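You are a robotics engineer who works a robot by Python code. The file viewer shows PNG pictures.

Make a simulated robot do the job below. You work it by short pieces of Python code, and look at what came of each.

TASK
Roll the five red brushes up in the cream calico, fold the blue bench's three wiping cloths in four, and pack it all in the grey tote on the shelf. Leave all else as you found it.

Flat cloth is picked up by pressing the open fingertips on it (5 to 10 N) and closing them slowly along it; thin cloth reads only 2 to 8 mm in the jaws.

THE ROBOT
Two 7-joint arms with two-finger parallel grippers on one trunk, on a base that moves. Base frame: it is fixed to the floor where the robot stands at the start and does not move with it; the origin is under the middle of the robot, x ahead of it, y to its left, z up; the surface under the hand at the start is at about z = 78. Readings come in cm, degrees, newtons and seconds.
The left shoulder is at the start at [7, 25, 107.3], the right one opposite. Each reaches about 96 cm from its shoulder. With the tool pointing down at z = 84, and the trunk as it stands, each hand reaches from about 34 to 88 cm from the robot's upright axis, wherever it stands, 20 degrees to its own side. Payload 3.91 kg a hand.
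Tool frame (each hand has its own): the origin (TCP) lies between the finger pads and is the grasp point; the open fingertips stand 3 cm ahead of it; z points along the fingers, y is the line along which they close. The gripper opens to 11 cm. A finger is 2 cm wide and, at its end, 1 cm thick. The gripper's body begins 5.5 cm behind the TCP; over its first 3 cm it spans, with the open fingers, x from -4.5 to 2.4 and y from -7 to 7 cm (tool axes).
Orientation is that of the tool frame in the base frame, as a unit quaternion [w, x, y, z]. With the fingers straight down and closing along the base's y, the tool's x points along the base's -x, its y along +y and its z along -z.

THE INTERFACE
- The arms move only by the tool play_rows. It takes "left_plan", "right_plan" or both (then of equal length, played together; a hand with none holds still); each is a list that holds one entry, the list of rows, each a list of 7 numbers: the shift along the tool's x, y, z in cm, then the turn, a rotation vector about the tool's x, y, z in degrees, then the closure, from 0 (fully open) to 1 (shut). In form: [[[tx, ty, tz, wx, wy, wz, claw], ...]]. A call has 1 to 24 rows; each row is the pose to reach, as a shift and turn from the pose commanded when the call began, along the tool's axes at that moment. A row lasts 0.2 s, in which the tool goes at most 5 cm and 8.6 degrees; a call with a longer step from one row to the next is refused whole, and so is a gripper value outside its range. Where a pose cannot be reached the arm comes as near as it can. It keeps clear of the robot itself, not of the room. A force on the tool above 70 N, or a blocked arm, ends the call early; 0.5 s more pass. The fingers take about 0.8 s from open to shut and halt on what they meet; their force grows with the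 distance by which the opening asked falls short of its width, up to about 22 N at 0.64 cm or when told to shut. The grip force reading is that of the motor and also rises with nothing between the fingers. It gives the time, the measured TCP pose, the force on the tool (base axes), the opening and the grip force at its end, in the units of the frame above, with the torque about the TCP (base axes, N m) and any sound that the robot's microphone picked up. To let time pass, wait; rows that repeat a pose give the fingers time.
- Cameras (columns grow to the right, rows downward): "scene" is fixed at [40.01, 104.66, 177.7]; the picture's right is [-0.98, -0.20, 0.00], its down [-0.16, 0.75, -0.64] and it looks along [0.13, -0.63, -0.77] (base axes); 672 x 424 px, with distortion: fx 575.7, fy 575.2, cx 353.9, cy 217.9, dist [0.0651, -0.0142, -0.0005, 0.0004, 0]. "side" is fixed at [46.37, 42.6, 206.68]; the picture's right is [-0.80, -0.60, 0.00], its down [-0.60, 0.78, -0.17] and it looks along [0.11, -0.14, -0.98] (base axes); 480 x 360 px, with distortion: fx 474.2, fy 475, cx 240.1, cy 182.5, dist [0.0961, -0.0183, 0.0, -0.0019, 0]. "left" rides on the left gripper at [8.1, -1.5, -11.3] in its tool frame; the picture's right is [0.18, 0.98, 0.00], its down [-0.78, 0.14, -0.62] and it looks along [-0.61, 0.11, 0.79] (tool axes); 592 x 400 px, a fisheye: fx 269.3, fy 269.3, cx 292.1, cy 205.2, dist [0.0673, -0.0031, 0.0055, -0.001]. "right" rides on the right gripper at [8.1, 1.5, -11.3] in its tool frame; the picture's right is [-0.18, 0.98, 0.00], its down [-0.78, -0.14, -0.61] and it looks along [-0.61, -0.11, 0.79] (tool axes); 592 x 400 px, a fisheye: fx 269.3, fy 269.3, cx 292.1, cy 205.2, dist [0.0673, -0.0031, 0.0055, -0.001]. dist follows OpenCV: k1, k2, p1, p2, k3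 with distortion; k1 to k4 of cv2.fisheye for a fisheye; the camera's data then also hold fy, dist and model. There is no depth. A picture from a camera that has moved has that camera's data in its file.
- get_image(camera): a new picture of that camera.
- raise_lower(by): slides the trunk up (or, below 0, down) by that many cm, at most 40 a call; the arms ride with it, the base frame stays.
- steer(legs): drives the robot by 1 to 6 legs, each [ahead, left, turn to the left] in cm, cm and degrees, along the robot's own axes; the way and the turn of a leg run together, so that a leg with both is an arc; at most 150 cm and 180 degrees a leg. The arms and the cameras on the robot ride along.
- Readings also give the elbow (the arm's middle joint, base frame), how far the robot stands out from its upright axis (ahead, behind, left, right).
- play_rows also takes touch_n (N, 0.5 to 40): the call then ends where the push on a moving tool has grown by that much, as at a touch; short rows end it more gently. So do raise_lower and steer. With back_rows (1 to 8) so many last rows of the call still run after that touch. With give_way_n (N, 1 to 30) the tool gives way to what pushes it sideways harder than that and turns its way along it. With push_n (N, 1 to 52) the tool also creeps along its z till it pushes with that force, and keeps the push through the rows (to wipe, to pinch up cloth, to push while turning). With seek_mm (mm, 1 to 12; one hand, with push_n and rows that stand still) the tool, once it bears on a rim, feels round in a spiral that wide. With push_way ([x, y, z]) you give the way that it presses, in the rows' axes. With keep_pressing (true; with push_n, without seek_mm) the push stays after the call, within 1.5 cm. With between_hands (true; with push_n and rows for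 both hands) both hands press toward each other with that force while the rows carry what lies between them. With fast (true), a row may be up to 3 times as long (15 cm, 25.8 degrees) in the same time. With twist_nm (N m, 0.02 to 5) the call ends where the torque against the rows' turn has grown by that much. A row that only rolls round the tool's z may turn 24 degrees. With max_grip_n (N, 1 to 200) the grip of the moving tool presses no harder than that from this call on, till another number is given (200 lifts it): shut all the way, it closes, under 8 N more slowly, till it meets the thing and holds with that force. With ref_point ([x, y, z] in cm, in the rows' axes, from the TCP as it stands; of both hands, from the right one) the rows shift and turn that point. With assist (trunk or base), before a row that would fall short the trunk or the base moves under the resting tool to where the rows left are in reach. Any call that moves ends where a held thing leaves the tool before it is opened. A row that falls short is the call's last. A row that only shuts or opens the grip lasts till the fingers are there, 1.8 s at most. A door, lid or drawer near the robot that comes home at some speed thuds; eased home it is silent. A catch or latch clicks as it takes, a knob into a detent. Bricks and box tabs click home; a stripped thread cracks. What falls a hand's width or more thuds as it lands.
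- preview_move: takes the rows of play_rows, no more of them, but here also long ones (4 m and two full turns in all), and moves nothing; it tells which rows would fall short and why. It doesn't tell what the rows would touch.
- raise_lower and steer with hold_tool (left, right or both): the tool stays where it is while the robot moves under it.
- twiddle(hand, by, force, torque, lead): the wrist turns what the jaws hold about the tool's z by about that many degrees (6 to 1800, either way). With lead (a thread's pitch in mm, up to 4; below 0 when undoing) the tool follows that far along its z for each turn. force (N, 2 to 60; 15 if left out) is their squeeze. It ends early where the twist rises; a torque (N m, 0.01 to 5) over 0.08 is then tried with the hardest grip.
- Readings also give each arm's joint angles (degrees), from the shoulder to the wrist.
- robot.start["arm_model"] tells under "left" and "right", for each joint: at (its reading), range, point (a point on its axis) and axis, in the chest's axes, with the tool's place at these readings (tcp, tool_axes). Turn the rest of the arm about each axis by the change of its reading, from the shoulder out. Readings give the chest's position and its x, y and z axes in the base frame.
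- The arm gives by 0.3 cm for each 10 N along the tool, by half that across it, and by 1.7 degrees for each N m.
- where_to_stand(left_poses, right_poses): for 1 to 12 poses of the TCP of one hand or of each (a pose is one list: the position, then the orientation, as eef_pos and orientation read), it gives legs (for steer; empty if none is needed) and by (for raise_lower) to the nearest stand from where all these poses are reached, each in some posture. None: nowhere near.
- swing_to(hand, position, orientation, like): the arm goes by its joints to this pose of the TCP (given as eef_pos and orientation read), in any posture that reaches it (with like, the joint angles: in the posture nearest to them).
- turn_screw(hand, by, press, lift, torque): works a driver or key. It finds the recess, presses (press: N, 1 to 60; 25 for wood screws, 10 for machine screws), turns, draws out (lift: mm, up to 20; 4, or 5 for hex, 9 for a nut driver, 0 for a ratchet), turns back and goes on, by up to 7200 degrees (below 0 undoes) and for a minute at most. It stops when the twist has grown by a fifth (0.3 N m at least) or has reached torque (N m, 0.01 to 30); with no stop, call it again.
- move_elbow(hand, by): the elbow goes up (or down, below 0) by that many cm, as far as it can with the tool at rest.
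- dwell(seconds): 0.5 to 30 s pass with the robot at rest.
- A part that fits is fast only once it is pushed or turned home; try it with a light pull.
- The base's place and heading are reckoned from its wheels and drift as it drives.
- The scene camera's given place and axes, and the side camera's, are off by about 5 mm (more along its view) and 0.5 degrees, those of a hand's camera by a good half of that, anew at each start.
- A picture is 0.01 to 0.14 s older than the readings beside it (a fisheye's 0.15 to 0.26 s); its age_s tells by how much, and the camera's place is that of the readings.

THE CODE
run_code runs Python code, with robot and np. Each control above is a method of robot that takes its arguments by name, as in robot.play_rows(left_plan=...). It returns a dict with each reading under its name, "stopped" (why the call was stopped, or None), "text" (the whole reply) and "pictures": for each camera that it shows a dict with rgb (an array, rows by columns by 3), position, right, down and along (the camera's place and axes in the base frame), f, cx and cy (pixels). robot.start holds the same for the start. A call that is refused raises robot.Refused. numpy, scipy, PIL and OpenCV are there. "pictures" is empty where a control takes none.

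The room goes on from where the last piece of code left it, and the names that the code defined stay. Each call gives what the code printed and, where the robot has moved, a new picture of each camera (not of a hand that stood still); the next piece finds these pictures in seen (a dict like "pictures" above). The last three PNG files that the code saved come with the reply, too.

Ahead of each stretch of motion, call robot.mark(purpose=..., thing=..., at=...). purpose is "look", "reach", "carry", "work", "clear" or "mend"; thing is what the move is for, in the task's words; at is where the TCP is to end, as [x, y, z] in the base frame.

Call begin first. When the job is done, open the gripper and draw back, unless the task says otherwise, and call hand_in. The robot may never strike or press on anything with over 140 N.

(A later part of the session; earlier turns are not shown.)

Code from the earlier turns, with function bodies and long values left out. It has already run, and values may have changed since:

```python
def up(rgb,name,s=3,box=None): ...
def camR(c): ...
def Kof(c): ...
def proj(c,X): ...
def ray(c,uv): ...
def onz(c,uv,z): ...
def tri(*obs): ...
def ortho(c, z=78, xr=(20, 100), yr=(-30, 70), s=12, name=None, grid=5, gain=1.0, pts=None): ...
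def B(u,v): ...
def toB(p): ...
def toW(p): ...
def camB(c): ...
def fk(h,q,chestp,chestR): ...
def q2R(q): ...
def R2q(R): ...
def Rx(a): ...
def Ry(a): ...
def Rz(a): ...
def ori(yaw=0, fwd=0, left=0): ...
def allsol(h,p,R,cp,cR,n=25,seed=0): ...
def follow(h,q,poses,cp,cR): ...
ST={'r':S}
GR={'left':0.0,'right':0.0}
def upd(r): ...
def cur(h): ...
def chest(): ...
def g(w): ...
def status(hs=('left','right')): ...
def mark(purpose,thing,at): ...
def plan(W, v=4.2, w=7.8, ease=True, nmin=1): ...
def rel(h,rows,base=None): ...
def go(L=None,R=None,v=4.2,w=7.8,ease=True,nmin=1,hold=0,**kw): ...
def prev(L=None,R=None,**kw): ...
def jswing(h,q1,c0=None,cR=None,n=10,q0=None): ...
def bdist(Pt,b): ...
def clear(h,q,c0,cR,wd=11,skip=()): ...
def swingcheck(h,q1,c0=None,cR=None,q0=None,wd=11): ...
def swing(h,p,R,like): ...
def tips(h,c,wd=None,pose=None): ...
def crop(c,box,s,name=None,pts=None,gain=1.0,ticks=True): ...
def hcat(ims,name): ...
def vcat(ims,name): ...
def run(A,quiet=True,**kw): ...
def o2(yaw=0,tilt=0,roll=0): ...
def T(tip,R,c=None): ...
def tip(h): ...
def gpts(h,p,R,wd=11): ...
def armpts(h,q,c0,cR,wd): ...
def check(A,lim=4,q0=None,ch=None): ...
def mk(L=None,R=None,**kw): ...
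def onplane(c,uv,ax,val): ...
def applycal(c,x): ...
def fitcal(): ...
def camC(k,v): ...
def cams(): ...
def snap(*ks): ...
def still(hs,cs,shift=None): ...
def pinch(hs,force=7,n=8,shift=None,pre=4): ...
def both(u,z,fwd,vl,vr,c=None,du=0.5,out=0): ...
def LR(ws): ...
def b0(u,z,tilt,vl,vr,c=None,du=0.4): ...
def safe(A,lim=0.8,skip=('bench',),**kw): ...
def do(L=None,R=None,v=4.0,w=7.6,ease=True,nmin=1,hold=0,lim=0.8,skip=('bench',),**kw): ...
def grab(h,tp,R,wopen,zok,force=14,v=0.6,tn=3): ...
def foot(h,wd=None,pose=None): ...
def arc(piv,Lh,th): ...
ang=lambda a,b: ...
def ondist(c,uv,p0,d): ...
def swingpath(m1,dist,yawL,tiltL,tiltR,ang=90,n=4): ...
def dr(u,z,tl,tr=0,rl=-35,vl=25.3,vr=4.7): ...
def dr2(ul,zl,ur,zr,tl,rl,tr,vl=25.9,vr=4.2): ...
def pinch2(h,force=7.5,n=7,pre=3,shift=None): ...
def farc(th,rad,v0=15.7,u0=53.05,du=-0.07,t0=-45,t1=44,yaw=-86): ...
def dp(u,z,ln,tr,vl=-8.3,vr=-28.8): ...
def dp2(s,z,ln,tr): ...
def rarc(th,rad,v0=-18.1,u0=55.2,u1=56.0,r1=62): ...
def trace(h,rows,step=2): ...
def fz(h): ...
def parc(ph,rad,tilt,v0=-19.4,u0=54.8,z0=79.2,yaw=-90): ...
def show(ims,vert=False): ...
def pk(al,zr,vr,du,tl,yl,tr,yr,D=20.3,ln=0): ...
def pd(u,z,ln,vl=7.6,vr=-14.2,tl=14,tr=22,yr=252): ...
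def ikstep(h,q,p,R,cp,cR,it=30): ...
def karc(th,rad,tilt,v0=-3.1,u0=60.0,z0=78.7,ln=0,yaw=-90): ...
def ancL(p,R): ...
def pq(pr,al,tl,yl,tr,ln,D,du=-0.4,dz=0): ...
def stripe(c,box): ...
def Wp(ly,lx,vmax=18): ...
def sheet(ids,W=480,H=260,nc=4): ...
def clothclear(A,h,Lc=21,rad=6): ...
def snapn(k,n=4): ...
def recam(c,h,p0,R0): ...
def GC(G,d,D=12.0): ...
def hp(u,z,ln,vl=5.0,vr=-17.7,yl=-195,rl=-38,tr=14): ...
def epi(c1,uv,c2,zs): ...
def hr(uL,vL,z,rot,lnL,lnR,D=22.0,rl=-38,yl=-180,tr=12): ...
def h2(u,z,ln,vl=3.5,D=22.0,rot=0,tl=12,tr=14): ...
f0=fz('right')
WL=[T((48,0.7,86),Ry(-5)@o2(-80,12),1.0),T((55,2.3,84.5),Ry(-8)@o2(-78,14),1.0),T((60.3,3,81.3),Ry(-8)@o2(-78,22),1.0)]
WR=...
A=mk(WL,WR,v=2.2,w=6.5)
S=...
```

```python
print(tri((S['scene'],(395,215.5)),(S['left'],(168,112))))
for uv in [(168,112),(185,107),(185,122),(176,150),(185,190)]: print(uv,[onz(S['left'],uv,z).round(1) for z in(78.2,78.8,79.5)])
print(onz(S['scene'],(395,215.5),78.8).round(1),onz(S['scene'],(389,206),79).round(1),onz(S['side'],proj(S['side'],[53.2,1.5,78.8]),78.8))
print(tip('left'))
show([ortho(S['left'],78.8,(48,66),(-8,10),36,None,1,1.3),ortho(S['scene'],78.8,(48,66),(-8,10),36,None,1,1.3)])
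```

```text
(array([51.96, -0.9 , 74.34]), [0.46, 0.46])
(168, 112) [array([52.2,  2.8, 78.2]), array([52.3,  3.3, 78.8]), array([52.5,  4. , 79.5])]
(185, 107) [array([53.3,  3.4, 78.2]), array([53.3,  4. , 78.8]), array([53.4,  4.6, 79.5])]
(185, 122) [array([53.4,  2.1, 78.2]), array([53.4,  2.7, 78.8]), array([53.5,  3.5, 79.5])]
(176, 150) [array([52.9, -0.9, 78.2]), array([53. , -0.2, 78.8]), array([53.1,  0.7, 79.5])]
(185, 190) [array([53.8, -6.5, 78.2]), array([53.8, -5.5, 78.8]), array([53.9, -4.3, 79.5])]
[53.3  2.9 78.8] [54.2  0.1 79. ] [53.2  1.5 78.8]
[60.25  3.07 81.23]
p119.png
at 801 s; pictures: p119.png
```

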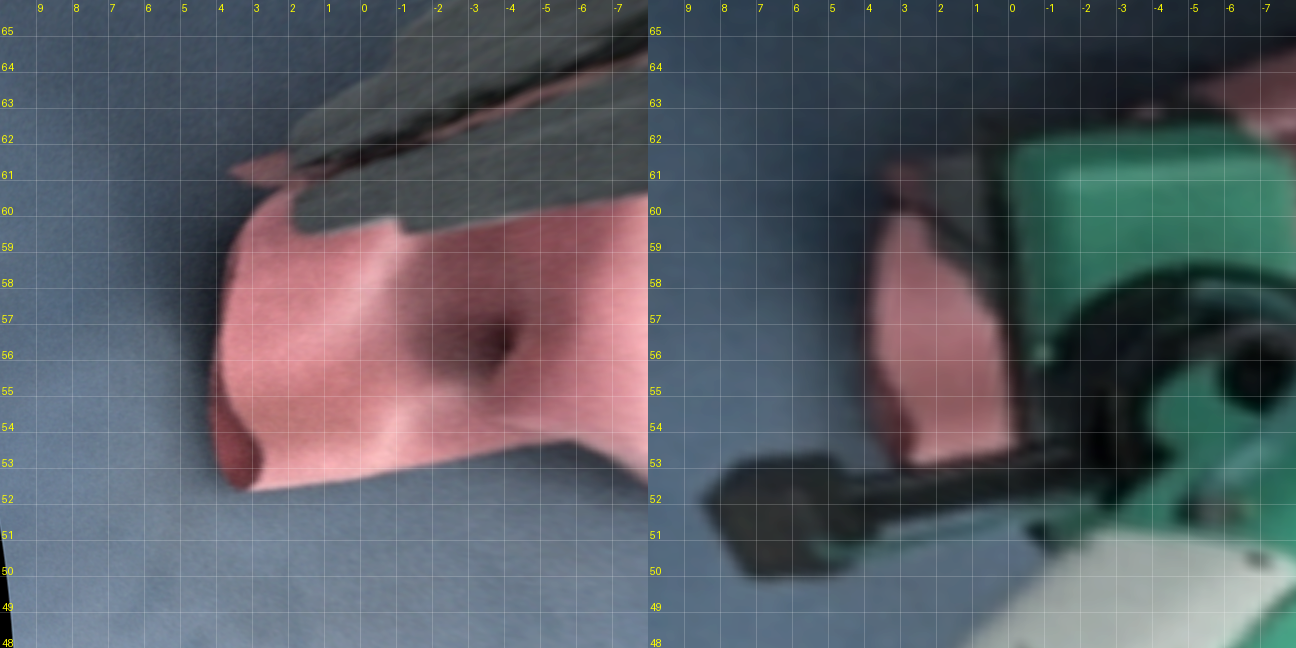

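```python
for tl,tr in [(36,12),(42,12),(42,16),(46,18),(50,20)]:
    WL=[T((60.25,3.07,81.3),Ry(-6)@o2(-78,22+(tl-22)*0.6),1.0),T((60.25,3.07,81.3),Ry(-4)@o2(-78,tl),1.0),T((60.25,3.07,81.3),Ry(-4)@o2(-78,tl),1.0)]
    WR=[T((62,-16,85),Ry(-20)@o2(102,12),g(2.8)),T((55,-3,84),Ry(-5)@o2(99,tr),g(3.2)),T((54.3,1.2,80.6),o2(99,tr),g(3.2))]
    A=mk(WL,WR,v=3.0,w=7)
    A2={'left':A['left']+[A['left'][-1]],'right':A['right']+[T((54.8,1.3,78.4),o2(99,tr),g(3.2))]}
    print(tl,tr,end=' '); ok=safe(A2,1.0)
```

```text
36 12 OK rows 11 arm-arm 1.7 {} [] [] {'left': [57, 39, -98, 91, 77, -27, -31], 'right': [46, 11, -81, 79, 54, -71, -33]}
42 12 OK rows 11 arm-arm 2.2 {} [] [] {'left': [54, 40, -97, 89, 89, -22, -44], 'right': [46, 11, -81, 79, 54, -71, -33]}
42 16 OK rows 11 arm-arm 2.3 {} [] [] {'left': [54, 40, -97, 89, 89, -22, -44], 'right': [45, 13, -81, 79, 56, -67, -35]}
46 18 OK rows 11 arm-arm 2.3 {} [] [] {'left': [51, 41, -93, 88, 99, -21, -57], 'right': [45, 13, -80, 80, 58, -66, -36]}
50 20 OK rows 11 arm-arm 2.3 {} [] [] {'left': [46, 41, -87, 86, 108, -22, -69], 'right': [44, 14, -80, 80, 59, -64, -38]}
at 801 s; pictures: none, as the robot has not moved
```

```python
mark('mend','fold of the pink wiping cloth',(54.4,0.5,83.5))
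p,R=cur('right')
run({'right':[(p+[0,0,-0.6],R,g(1.0)),(p+[0,0,-0.6],R,g(2.2))]})
tl,tr=44,14
WL=[T((60.25,3.07,81.3),Ry(-6)@o2(-78,36),1.0),T((60.25,3.07,81.3),Ry(-4)@o2(-78,tl),1.0),T((60.25,3.07,81.3),Ry(-4)@o2(-78,tl),1.0)]
WR=[T((63,-17.5,85),Ry(-20)@o2(102,12),g(2.8)),T((55,-3,84.5),Ry(-5)@o2(99,tr),g(3.2)),T((54.3,1.0,80.8),o2(99,tr),g(3.2))]
do(WL,WR,v=2.8,w=7,lim=1.0); status()
S={k:snapn(k,3) for k in('left','right')}
show([crop(S['left'],(130,80,350,250),3.8,None,None,1.3),crop(S['right'],(200,80,420,250),3.8,None,None,1.2)])
show([ortho(S['left'],78.8,(48,64),(-6,8),36,None,1,1.3),ortho(S['right'],78.9,(48,64),(-6,8),36,None,1,1.3)])
```

```text
OK rows 11 arm-arm 2.7 {} [] [] {'left': [53, 41, -95, 88, 94, -21, -50], 'right': [47, 13, -81, 84, 56, -72, -32]}
left p [59.7   5.1  83.46] z [ 0.18 -0.69 -0.7 ] x [-0.1   0.7  -0.71] w 0.38 gf 21.6 F [ 0.2 -0.2 -0.5] q [ 52  41 -94  89  94 -22 -51] elb [ 37.  44. 115.]
right p [54.39  0.29 83.77] z [-0.04  0.24 -0.97] x [ 0.15 -0.96 -0.24] w 3.28 gf 0.1 F [-0.1 -0.7  0.5] q [ 47  14 -81  84  55 -72 -31] elb [ 40. -38. 108.]
t 805.1 stopped None chest [  5.2  -5.1 134.5]
p120.png
p121.png
at 805 s; pictures: scene, right, left, side, p120.png, p121.png
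```

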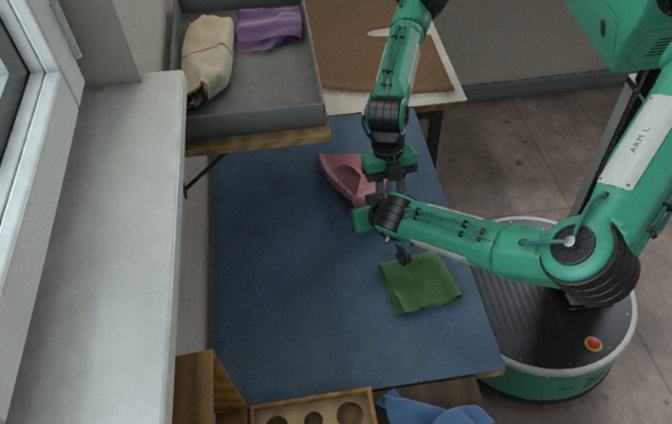

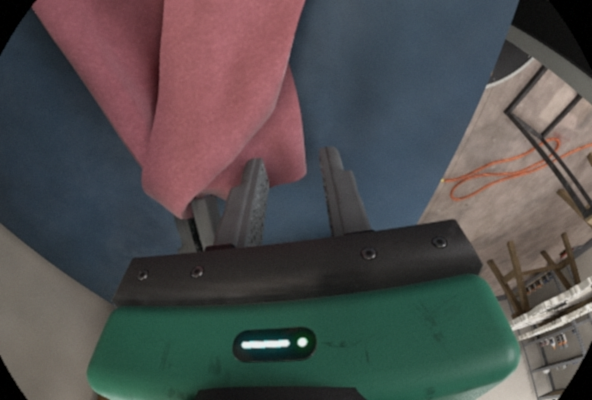

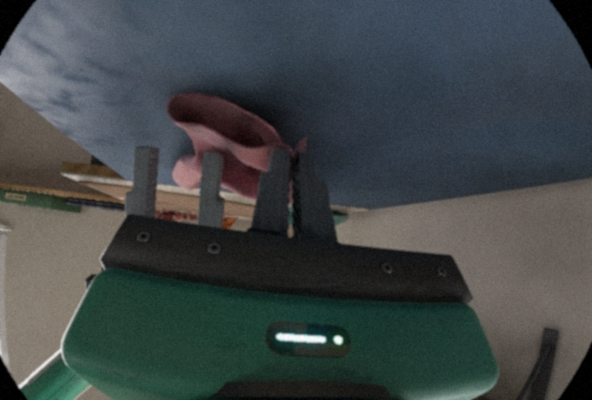

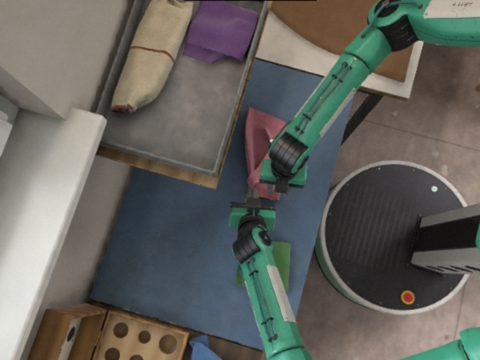

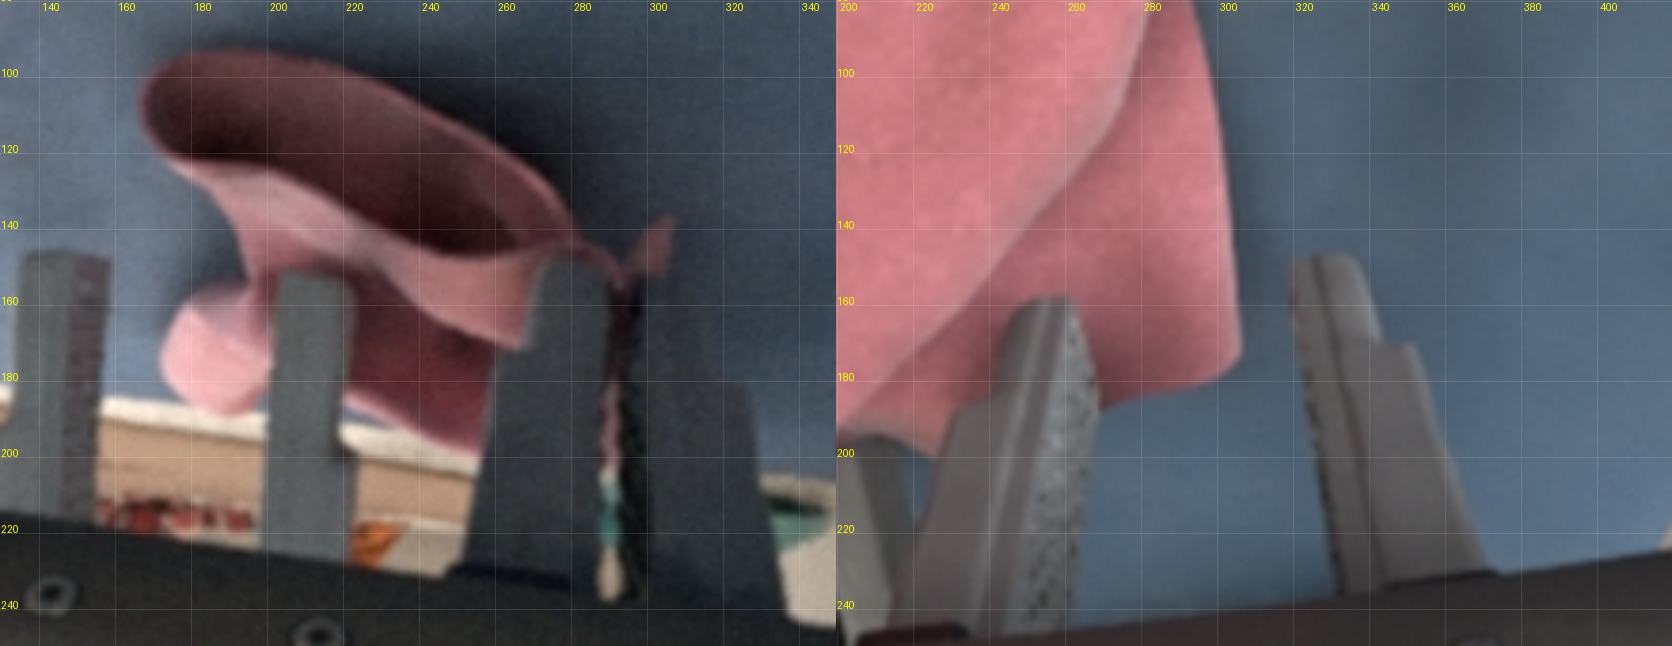

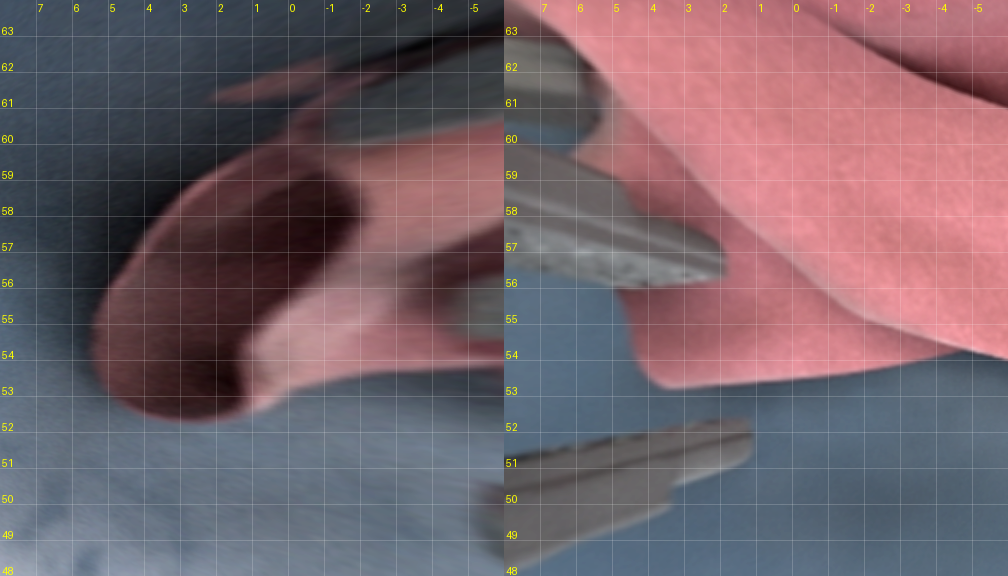

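```python
mark('mend','fold of the pink wiping cloth',(54.6,1.0,81.3))
do(R=[T((54.2,1.7,78.8),o2(99,12),g(3.1))],v=1.2,lim=1.0)
f0=fz('right'); t0=ST['r']['time_s']
p,R=cur('right')
cs={'right':[(GR['right'],0)]*3+[(GR['right']+(1-GR['right'])*k/4,k/4) for k in range(1,5)]+[(1.0,1)]}
run(still(['right'],cs,{'right':(0.5,0.08,0)}),push_n=5+f0,push_way=[float(x) for x in R.T@np.array([0,0,-1.])],max_grip_n=200); status()
S={k:snapn(k,3) for k in('left','right')}
show([crop(S['left'],(130,80,350,250),3.8,None,None,1.3),crop(S['right'],(200,80,420,250),3.8,None,None,1.2)])
```

```text
OK rows 3 arm-arm 2.3 {} [] [] {'right': [46, 11, -82, 80, 54, -71, -32]}
left p [59.69  5.09 83.49] z [ 0.19 -0.69 -0.7 ] x [-0.1   0.7  -0.71] w 0.38 gf 21.8 F [-0.2  0.1  0. ] q [ 52  41 -94  89  94 -22 -51] elb [ 37.  44. 115.]
right p [54.73  1.15 81.29] z [-0.03  0.21 -0.98] x [ 0.15 -0.97 -0.21] w 0.88 gf 6.5 F [-1.9 -0.5  6.8] q [ 46  11 -82  79  54 -70 -32] elb [ 40. -36. 107.]
t 807.8 stopped None chest [  5.1  -5.1 134.5]
p122.png
at 808 s; pictures: scene, right, side, p122.png
```

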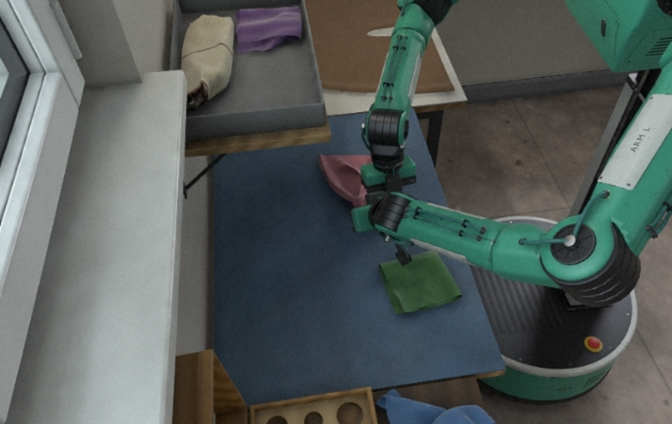

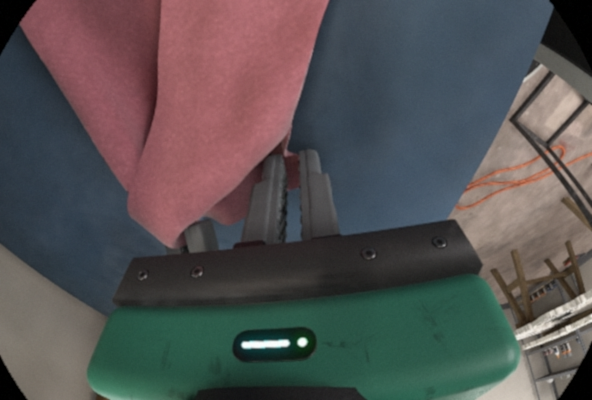

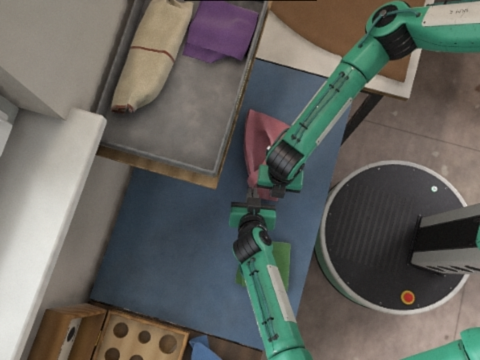

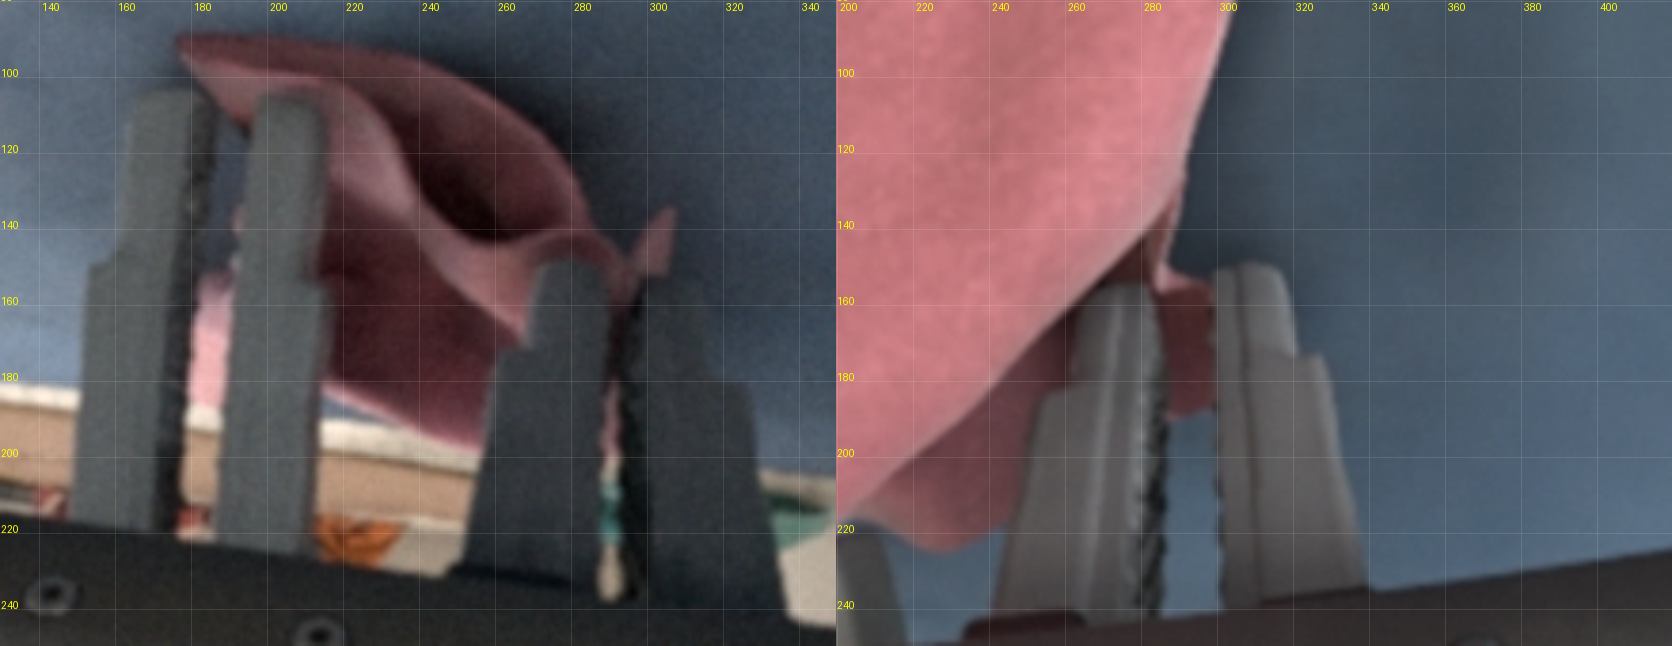

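```python
p,R=cur('right')
A={'right':[(p,R,g(0.6)),(p,R,g(0.3)),(p,R,1.0),(p,R,1.0)]}
r=run(A,max_grip_n=200,push_n=5,push_way=[float(x) for x in R.T@np.array([0,0,-1.])]); status(['right'])
S={k:snapn(k,3) for k in('left','right')}
show([crop(S['left'],(150,80,320,190),5.5,None,None,1.4),crop(S['right'],(240,110,350,220),5.5,None,None,1.3)])
```

```text
right p [54.8   1.2  81.28] z [-0.03  0.21 -0.98] x [ 0.15 -0.97 -0.21] w 0.57 gf 21.6 F [-0.9 -0.6  6.5] q [ 46  11 -82  79  54 -71 -32] elb [ 40. -36. 107.]
t 809.0 stopped None chest [  5.1  -5.1 134.5]
p123.png
at 809 s; pictures: scene, right, side, p123.png
```

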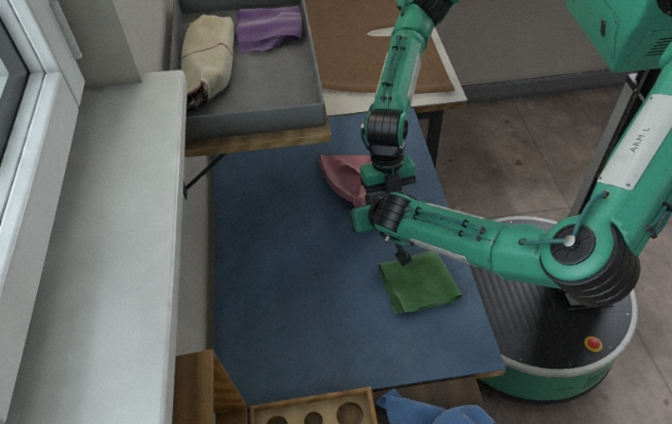

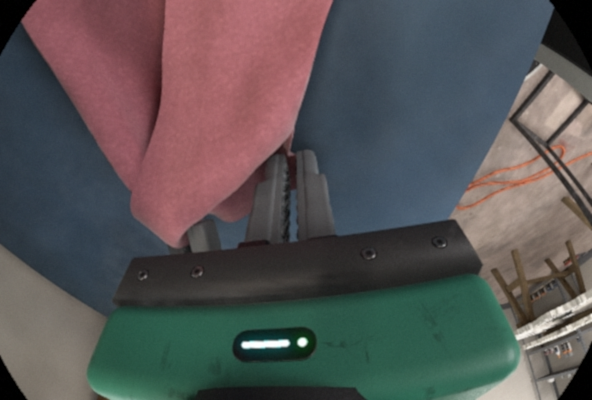

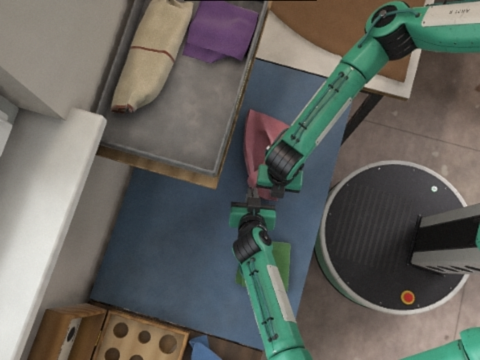

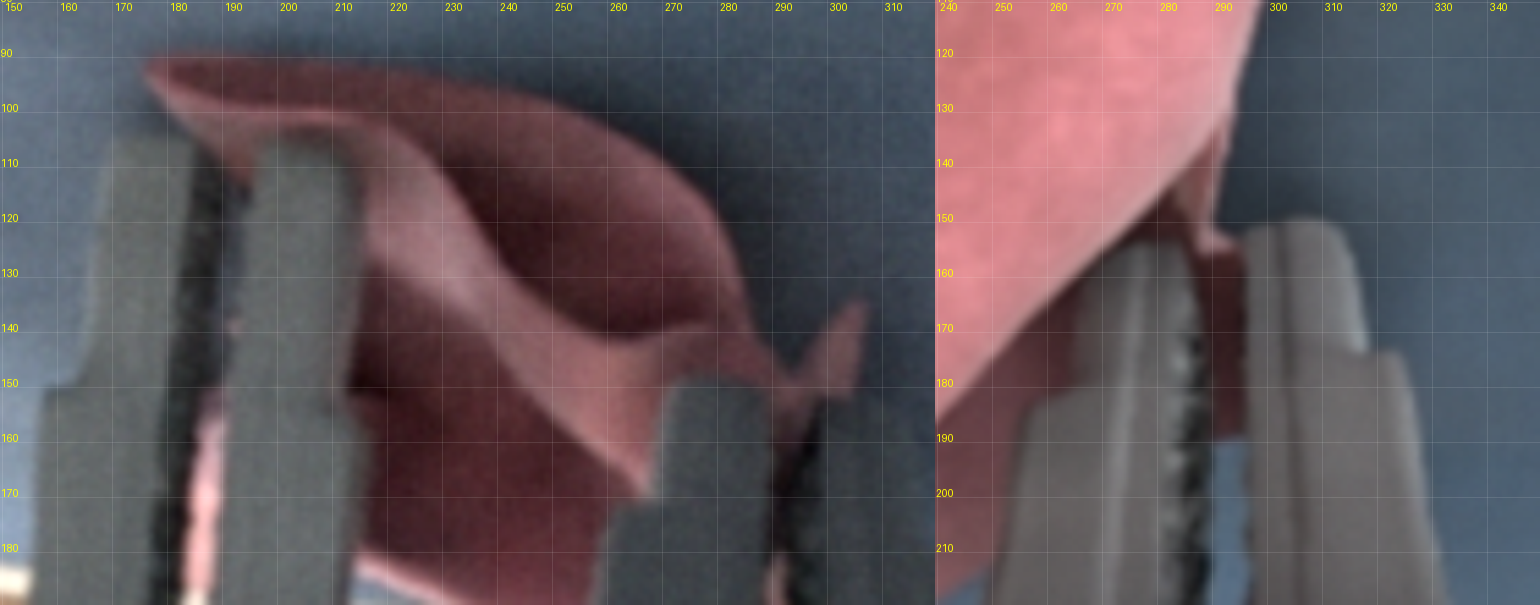

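```python
mark('mend','pink wiping cloth',(53.5,-2,86.5))
do([T((59.5,3.6,84.5),Rx(-44)@o2(-62,0),1.0)],[T((53.6,-0.6,83.5),Rx(20)@o2(105,0),1.0)],v=1.6,w=6,lim=1.0); status()
S={k:snapn(k,3) for k in('left','right','scene')}
show([crop(S['left'],(150,60,350,230),4,None,None,1.4),crop(S['right'],(170,60,370,230),4,None,None,1.3)])
```

```text
OK rows 6 arm-arm 2.7 {} [] [] {'left': [56, 41, -92, 87, 109, -36, -40], 'right': [46, 20, -79, 92, 56, -67, -37]}
left p [59.35  5.52 86.68] z [-0.   -0.69 -0.72] x [-0.47  0.64 -0.61] w 0.38 gf 22.2 F [-2.7 -1.9 -1.4] q [ 57  41 -93  88 108 -36 -38] elb [ 38.  44. 117.]
right p [53.73 -1.66 86.29] z [ 0.    0.34 -0.94] x [ 0.27 -0.91 -0.33] w 0.19 gf 21.7 F [2.7 1.3 1.8] q [ 46  20 -79  93  56 -67 -37] elb [ 39. -42. 108.]
t 810.7 stopped None chest [  5.2  -5.2 134.5]
p124.png
at 811 s; pictures: scene, right, left, side, p124.png
```

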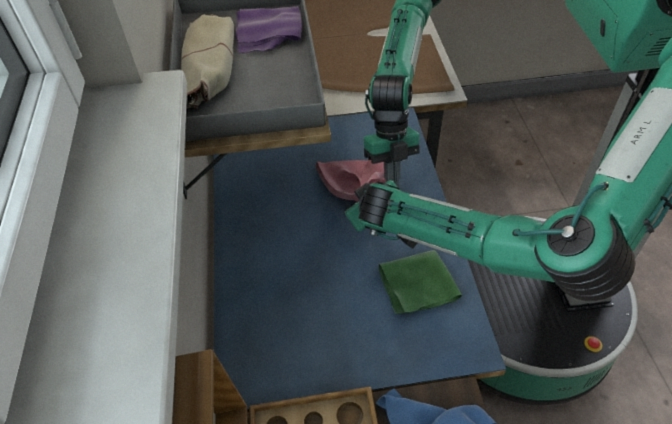

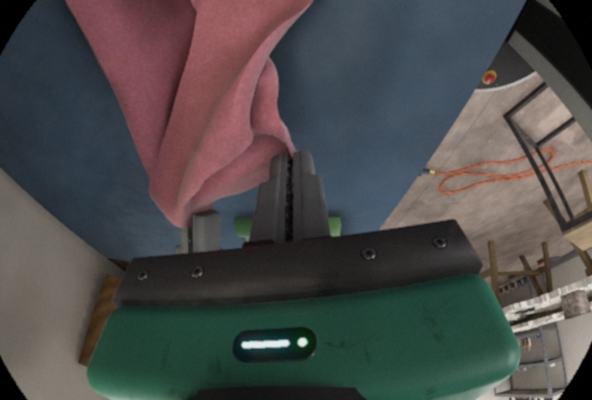

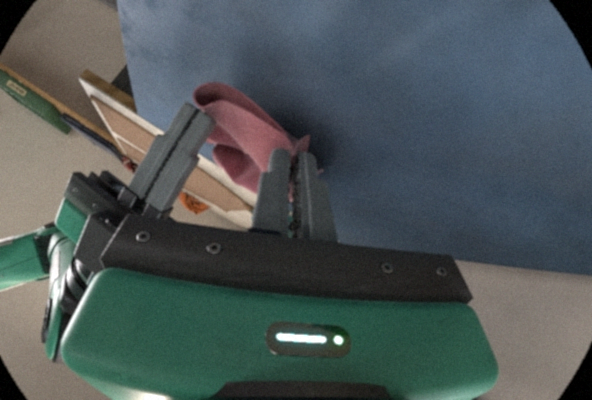

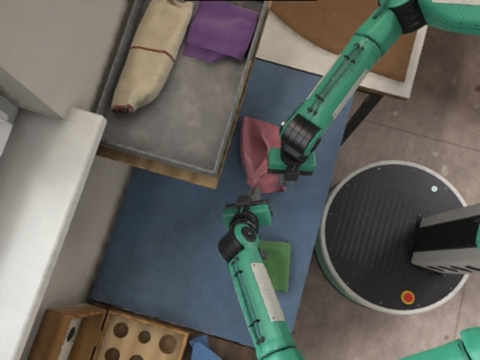

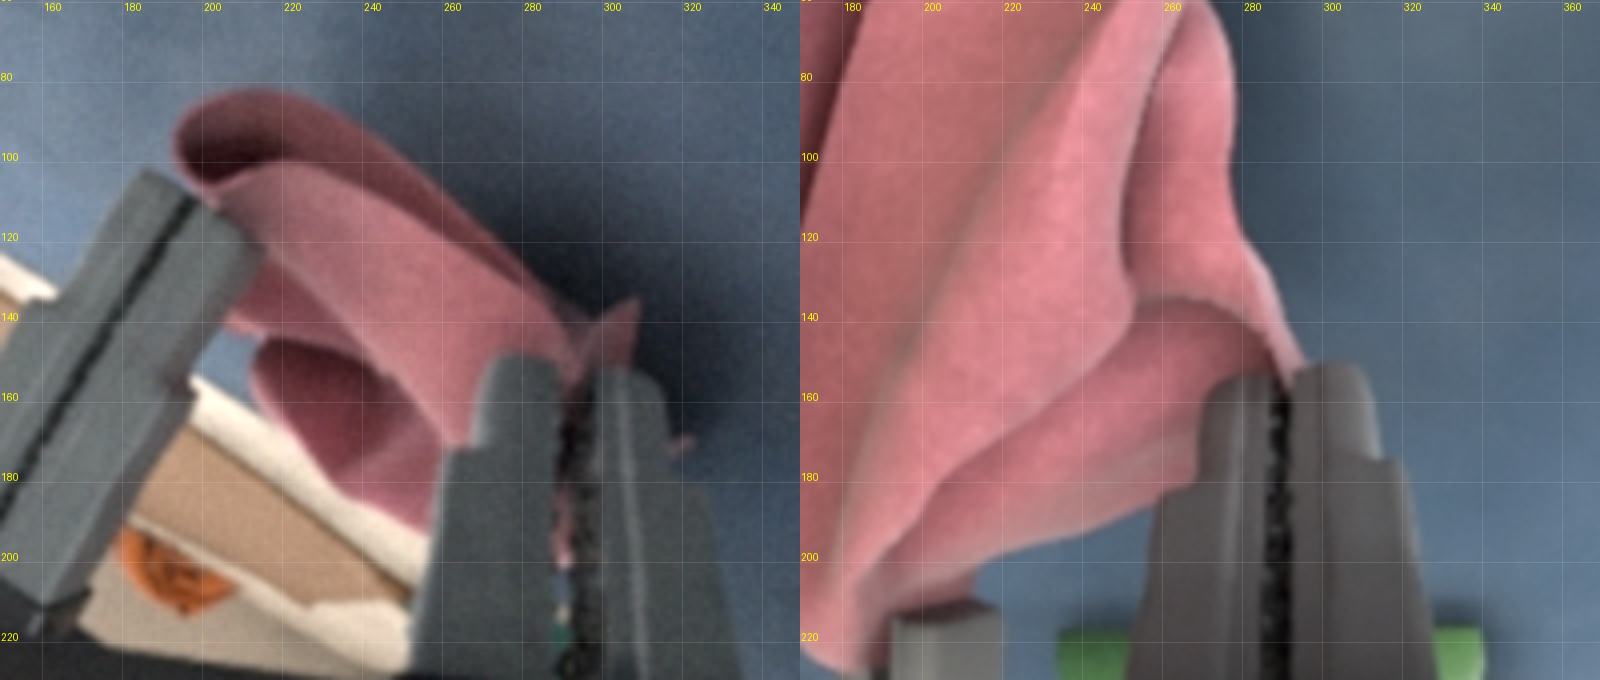

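```python
def sp(u,v,z,rot,yl,yr,tl,tr,ln=0,D=6.8):
    M=Rz(rot); c=np.array([u,v,z]); d=M@np.array([0,D/2,0])
    return T(c+d-[0.3,0,0.1],Ry(-ln)@Rx(-tl)@o2(yl,0),1.0),T(c-d+[0.3,0,0.1],Ry(-ln)@Rx(tr)@o2(yr,0),1.0)
ws=[sp(57,-1.5,91,-35,-35,108,44,28,4),sp(57,-4,100,-12,-5,105,44,34,8),sp(56,-6,108,0,25,100,44,38,8)]
WL,WR=LR(ws); A=mk(WL,WR,v=2.6,w=7.0)
print([round(float(np.linalg.norm(a[0]+3*a[1][:,2]-b[0]-3*b[1][:,2])),1) for a,b in zip(A['left'],A['right'])])
if safe(A,1.2):
    mark('mend','pink wiping cloth',(56,-11,110.4))
    run(A); status()
    S={k:snapn(k,3) for k in('left','scene','side','right')}
    show([crop(S['left'],(120,0,470,260),2.4,None,None,1.3),crop(S['right'],(120,0,470,260),2.4,None,None,1.2)])
```

```text
[6.8, 6.6, 6.5, 6.5, 6.5, 6.5, 6.6, 6.7, 6.8, 6.8, 6.9, 6.9, 6.8]
OK rows 13 arm-arm 4.5 {} [] [] {'left': [87, 45, -104, 117, 91, -33, 89], 'right': [54, 41, -62, 117, 77, -67, -37]}
left p [ 55.48  -0.38 110.06] z [ 0.1  -0.7  -0.71] x [-0.94 -0.3   0.16] w 0.36 gf 22.2 F [-0.6 -1.9 -0.8] q [  86   46 -102  118   89  -34   90] elb [ 41.  47. 132.]
right p [ 55.78 -11.3  110.31] z [ 0.11  0.62 -0.78] x [ 0.26 -0.77 -0.58] w 0.19 gf 21.6 F [-0.5  0.8  1.7] q [ 54  41 -61 118  76 -66 -37] elb [ 37. -55. 117.]
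t 813.8 stopped None chest [  5.2  -5.2 134.6]
p125.png
at 816 s; pictures: scene, right, left, side, p125.png
```

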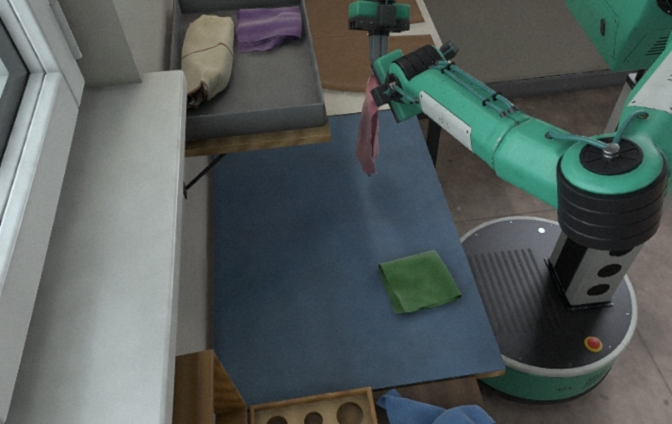

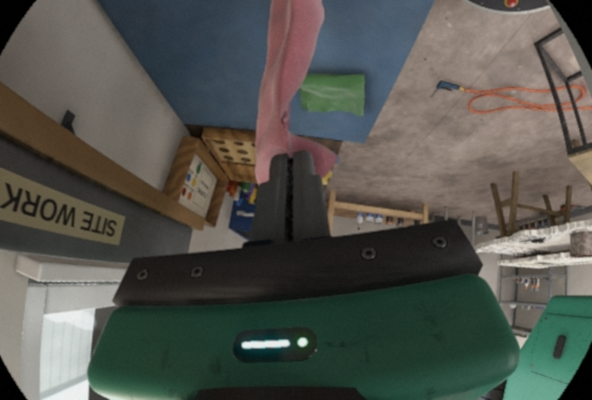

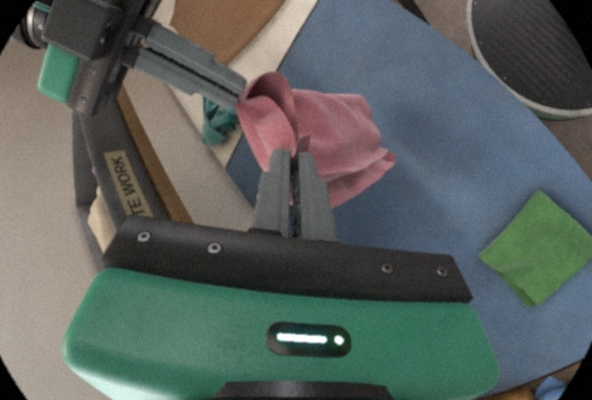

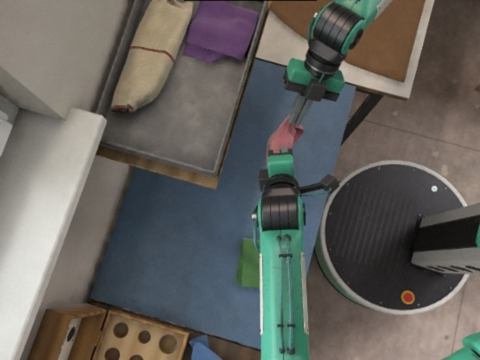

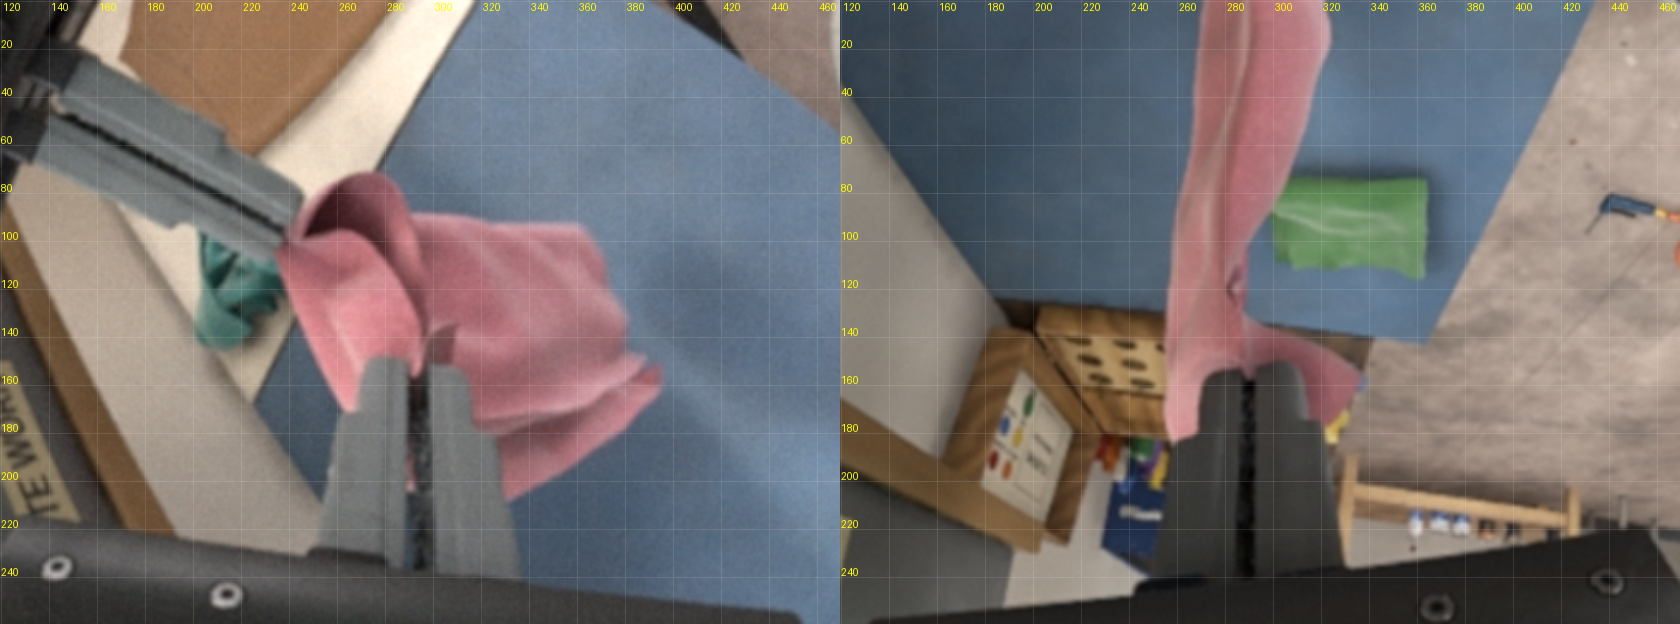

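```python
S={k:snapn(k,8) for k in('left','scene','side','right')}
show([crop(S['left'],(230,60,410,220),5.5,None,None,1.3),crop(S['scene'],(345,65,395,185),8,None,None,1.4),crop(S['right'],(240,0,350,190),5,None,None,1.3)])
for uv in [(395,152),(388,147),(380,137),(362,94),(330,91),(292,89),(330,207)]: print(uv,[onz(S['left'],uv,z).round(1) for z in (83,84.5)],onplane(S['left'],uv,0,56).round(1))
for uv in [(369,177),(374,174),(358,158),(379,150)]: print(uv,[onz(S['scene'],uv,z).round(1) for z in (83,84.5)])
```

```text
p126.png
(395, 152) [array([57.5, -3.6, 83. ]), array([57.1, -3.3, 84.5])] [56.  -2.5 88.5]
(388, 147) [array([57.8, -4.8, 83. ]), array([57.3, -4.5, 84.5])] [56.  -3.4 89.2]
(380, 137) [array([57.6, -6.7, 83. ]), array([57.2, -6.3, 84.5])] [56.  -5.1 88.6]
(362, 94) [array([ 54.8, -13.1,  83. ]), array([ 54.5, -12.4,  84.5])] [ 56.  -15.8  77. ]
(330, 91) [array([ 57.8, -17.8,  83. ]), array([ 57.4, -17. ,  84.5])] [ 56.  -14.2  89.3]
(292, 89) [array([ 62.1, -24.5,  83. ]), array([ 61.5, -23.3,  84.5])] [ 56.  -12.8  98.2]
(330, 207) [array([72.1, -5.2, 83. ]), array([71.1, -4.8, 84.5])] [ 56.    0.8 107. ]
(369, 177) [array([57.9, -5.8, 83. ]), array([58.2, -4.3, 84.5])]
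(374, 174) [array([56.6, -6.6, 83. ]), array([56.9, -5.1, 84.5])]
(358, 158) [array([ 59.5, -12.3,  83. ]), array([ 59.7, -10.8,  84.5])]
(379, 150) [array([ 54.2, -14.3,  83. ]), array([ 54.5, -12.7,  84.5])]
at 816 s; pictures: p126.png
```

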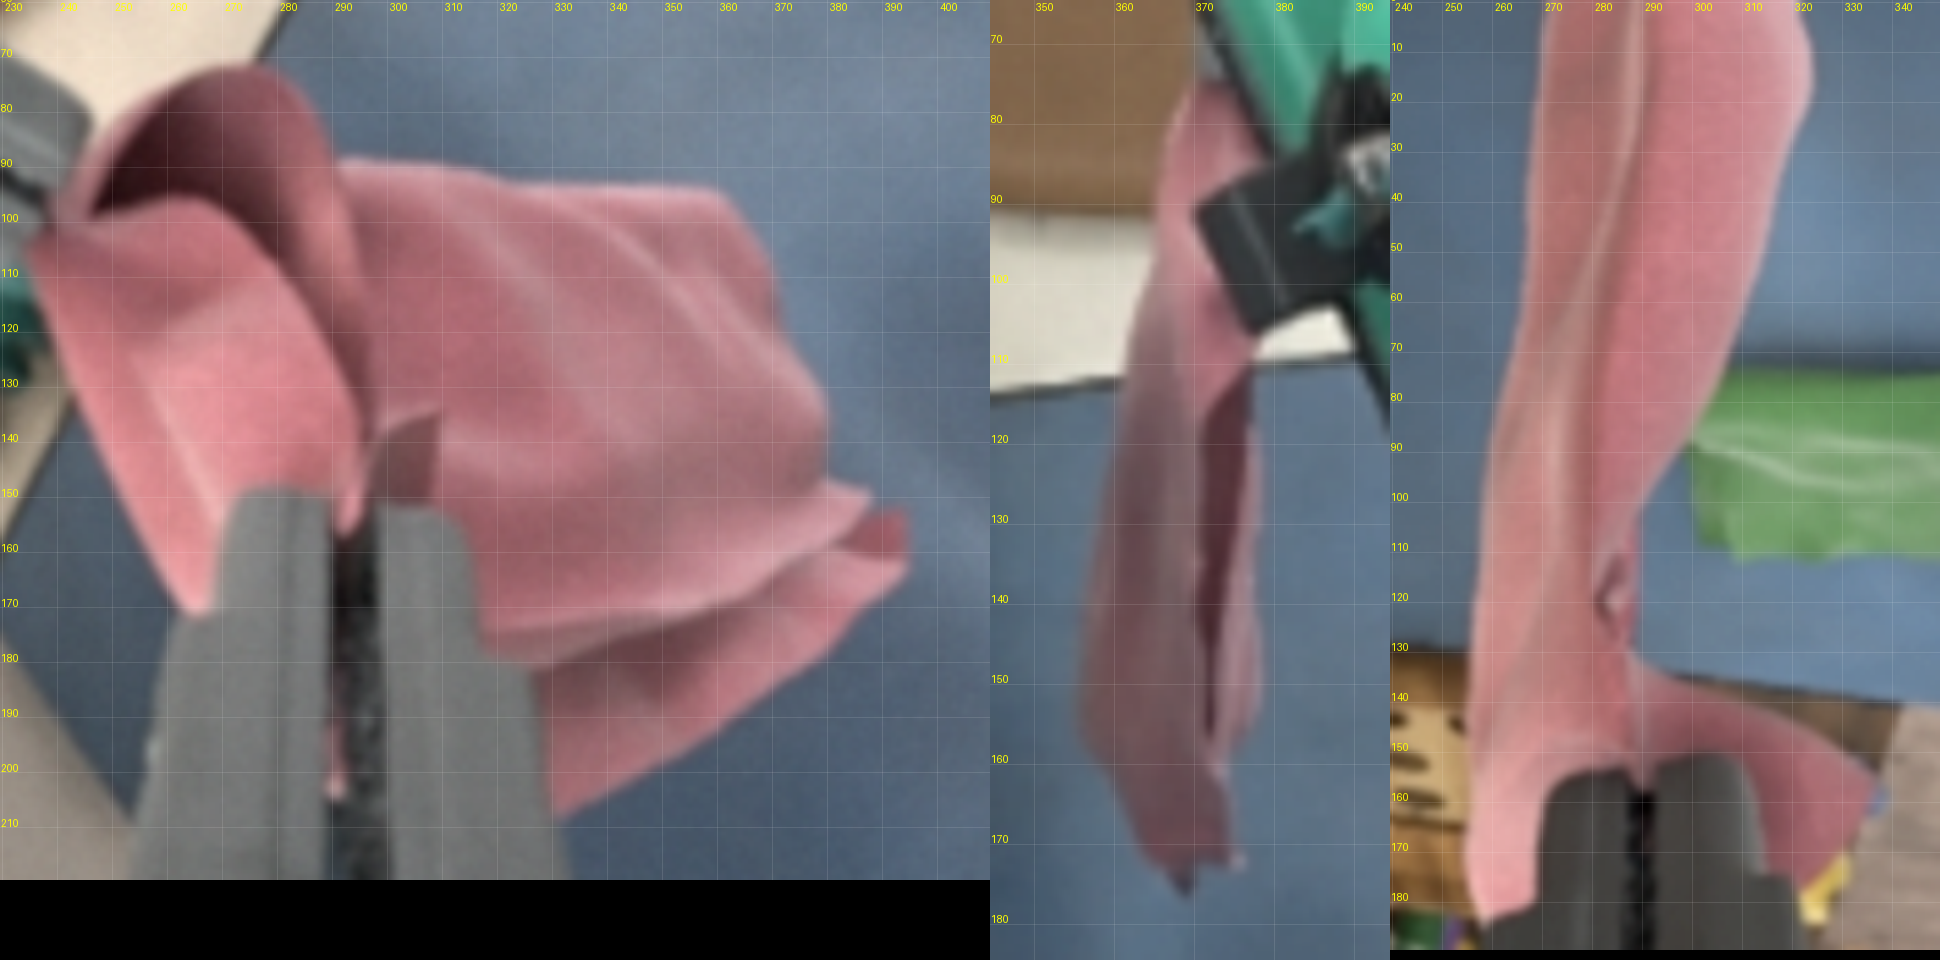

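```python
ws=[sp(45,-7,105.5,0,45,90,44,38,2),sp(36.5,-8,97,0,65,75,44,38,-4),sp(38.5,-8,88.5,0,80,55,44,38,-4),sp(47,-8,85,0,92,35,44,38,0),sp(56,-8,83.5,0,95,25,44,38,2),sp(62,-8,82,0,95,20,44,38,4)]
WL,WR=LR(ws); A=mk(WL,WR,v=[3.5,3.2,2.6,2.4,2.4,2.0],w=7.0)
if safe(A,1.2):
    mark('mend','pink wiping cloth',(62,-13.2,84.4))
    run(A); status()
    S={k:snapn(k,3) for k in('left','scene','side','right')}
    show([crop(S['left'],(170,0,560,260),2.2,None,None,1.3),crop(S['right'],(120,0,470,260),2.2,None,None,1.2)])
    show([ortho(S['side'],78.6,(34,68),(-22,6),24,None,2,1.2),ortho(S['scene'],78.6,(34,68),(-22,6),24,None,2,1.2)])
```

```text
OK rows 23 arm-arm 4.9 {} [] [] {'left': [55, 30, -94, 80, 102, -31, 122], 'right': [36, 29, -59, 82, 76, -55, 10]}
left p [61.5  -2.6  84.01] z [ 0.05 -0.7  -0.71] x [ 0.04 -0.71  0.7 ] w 0.34 gf 22.2 F [-0.  -2.8  0.1] q [ 52  30 -88  80  97 -34 124] elb [ 40.  38. 113.]
right p [ 62.06 -13.29  84.43] z [ 0.05  0.61 -0.79] x [-0.93 -0.26 -0.27] w 0.19 gf 22.0 F [-1.2  1.2  1.7] q [ 36  30 -59  83  75 -56  11] elb [ 33. -49. 106.]
t 820.8 stopped None chest [  5.2  -5.2 134.6]
p127.png
p128.png
at 821 s; pictures: scene, right, left, side, p127.png, p128.png
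```

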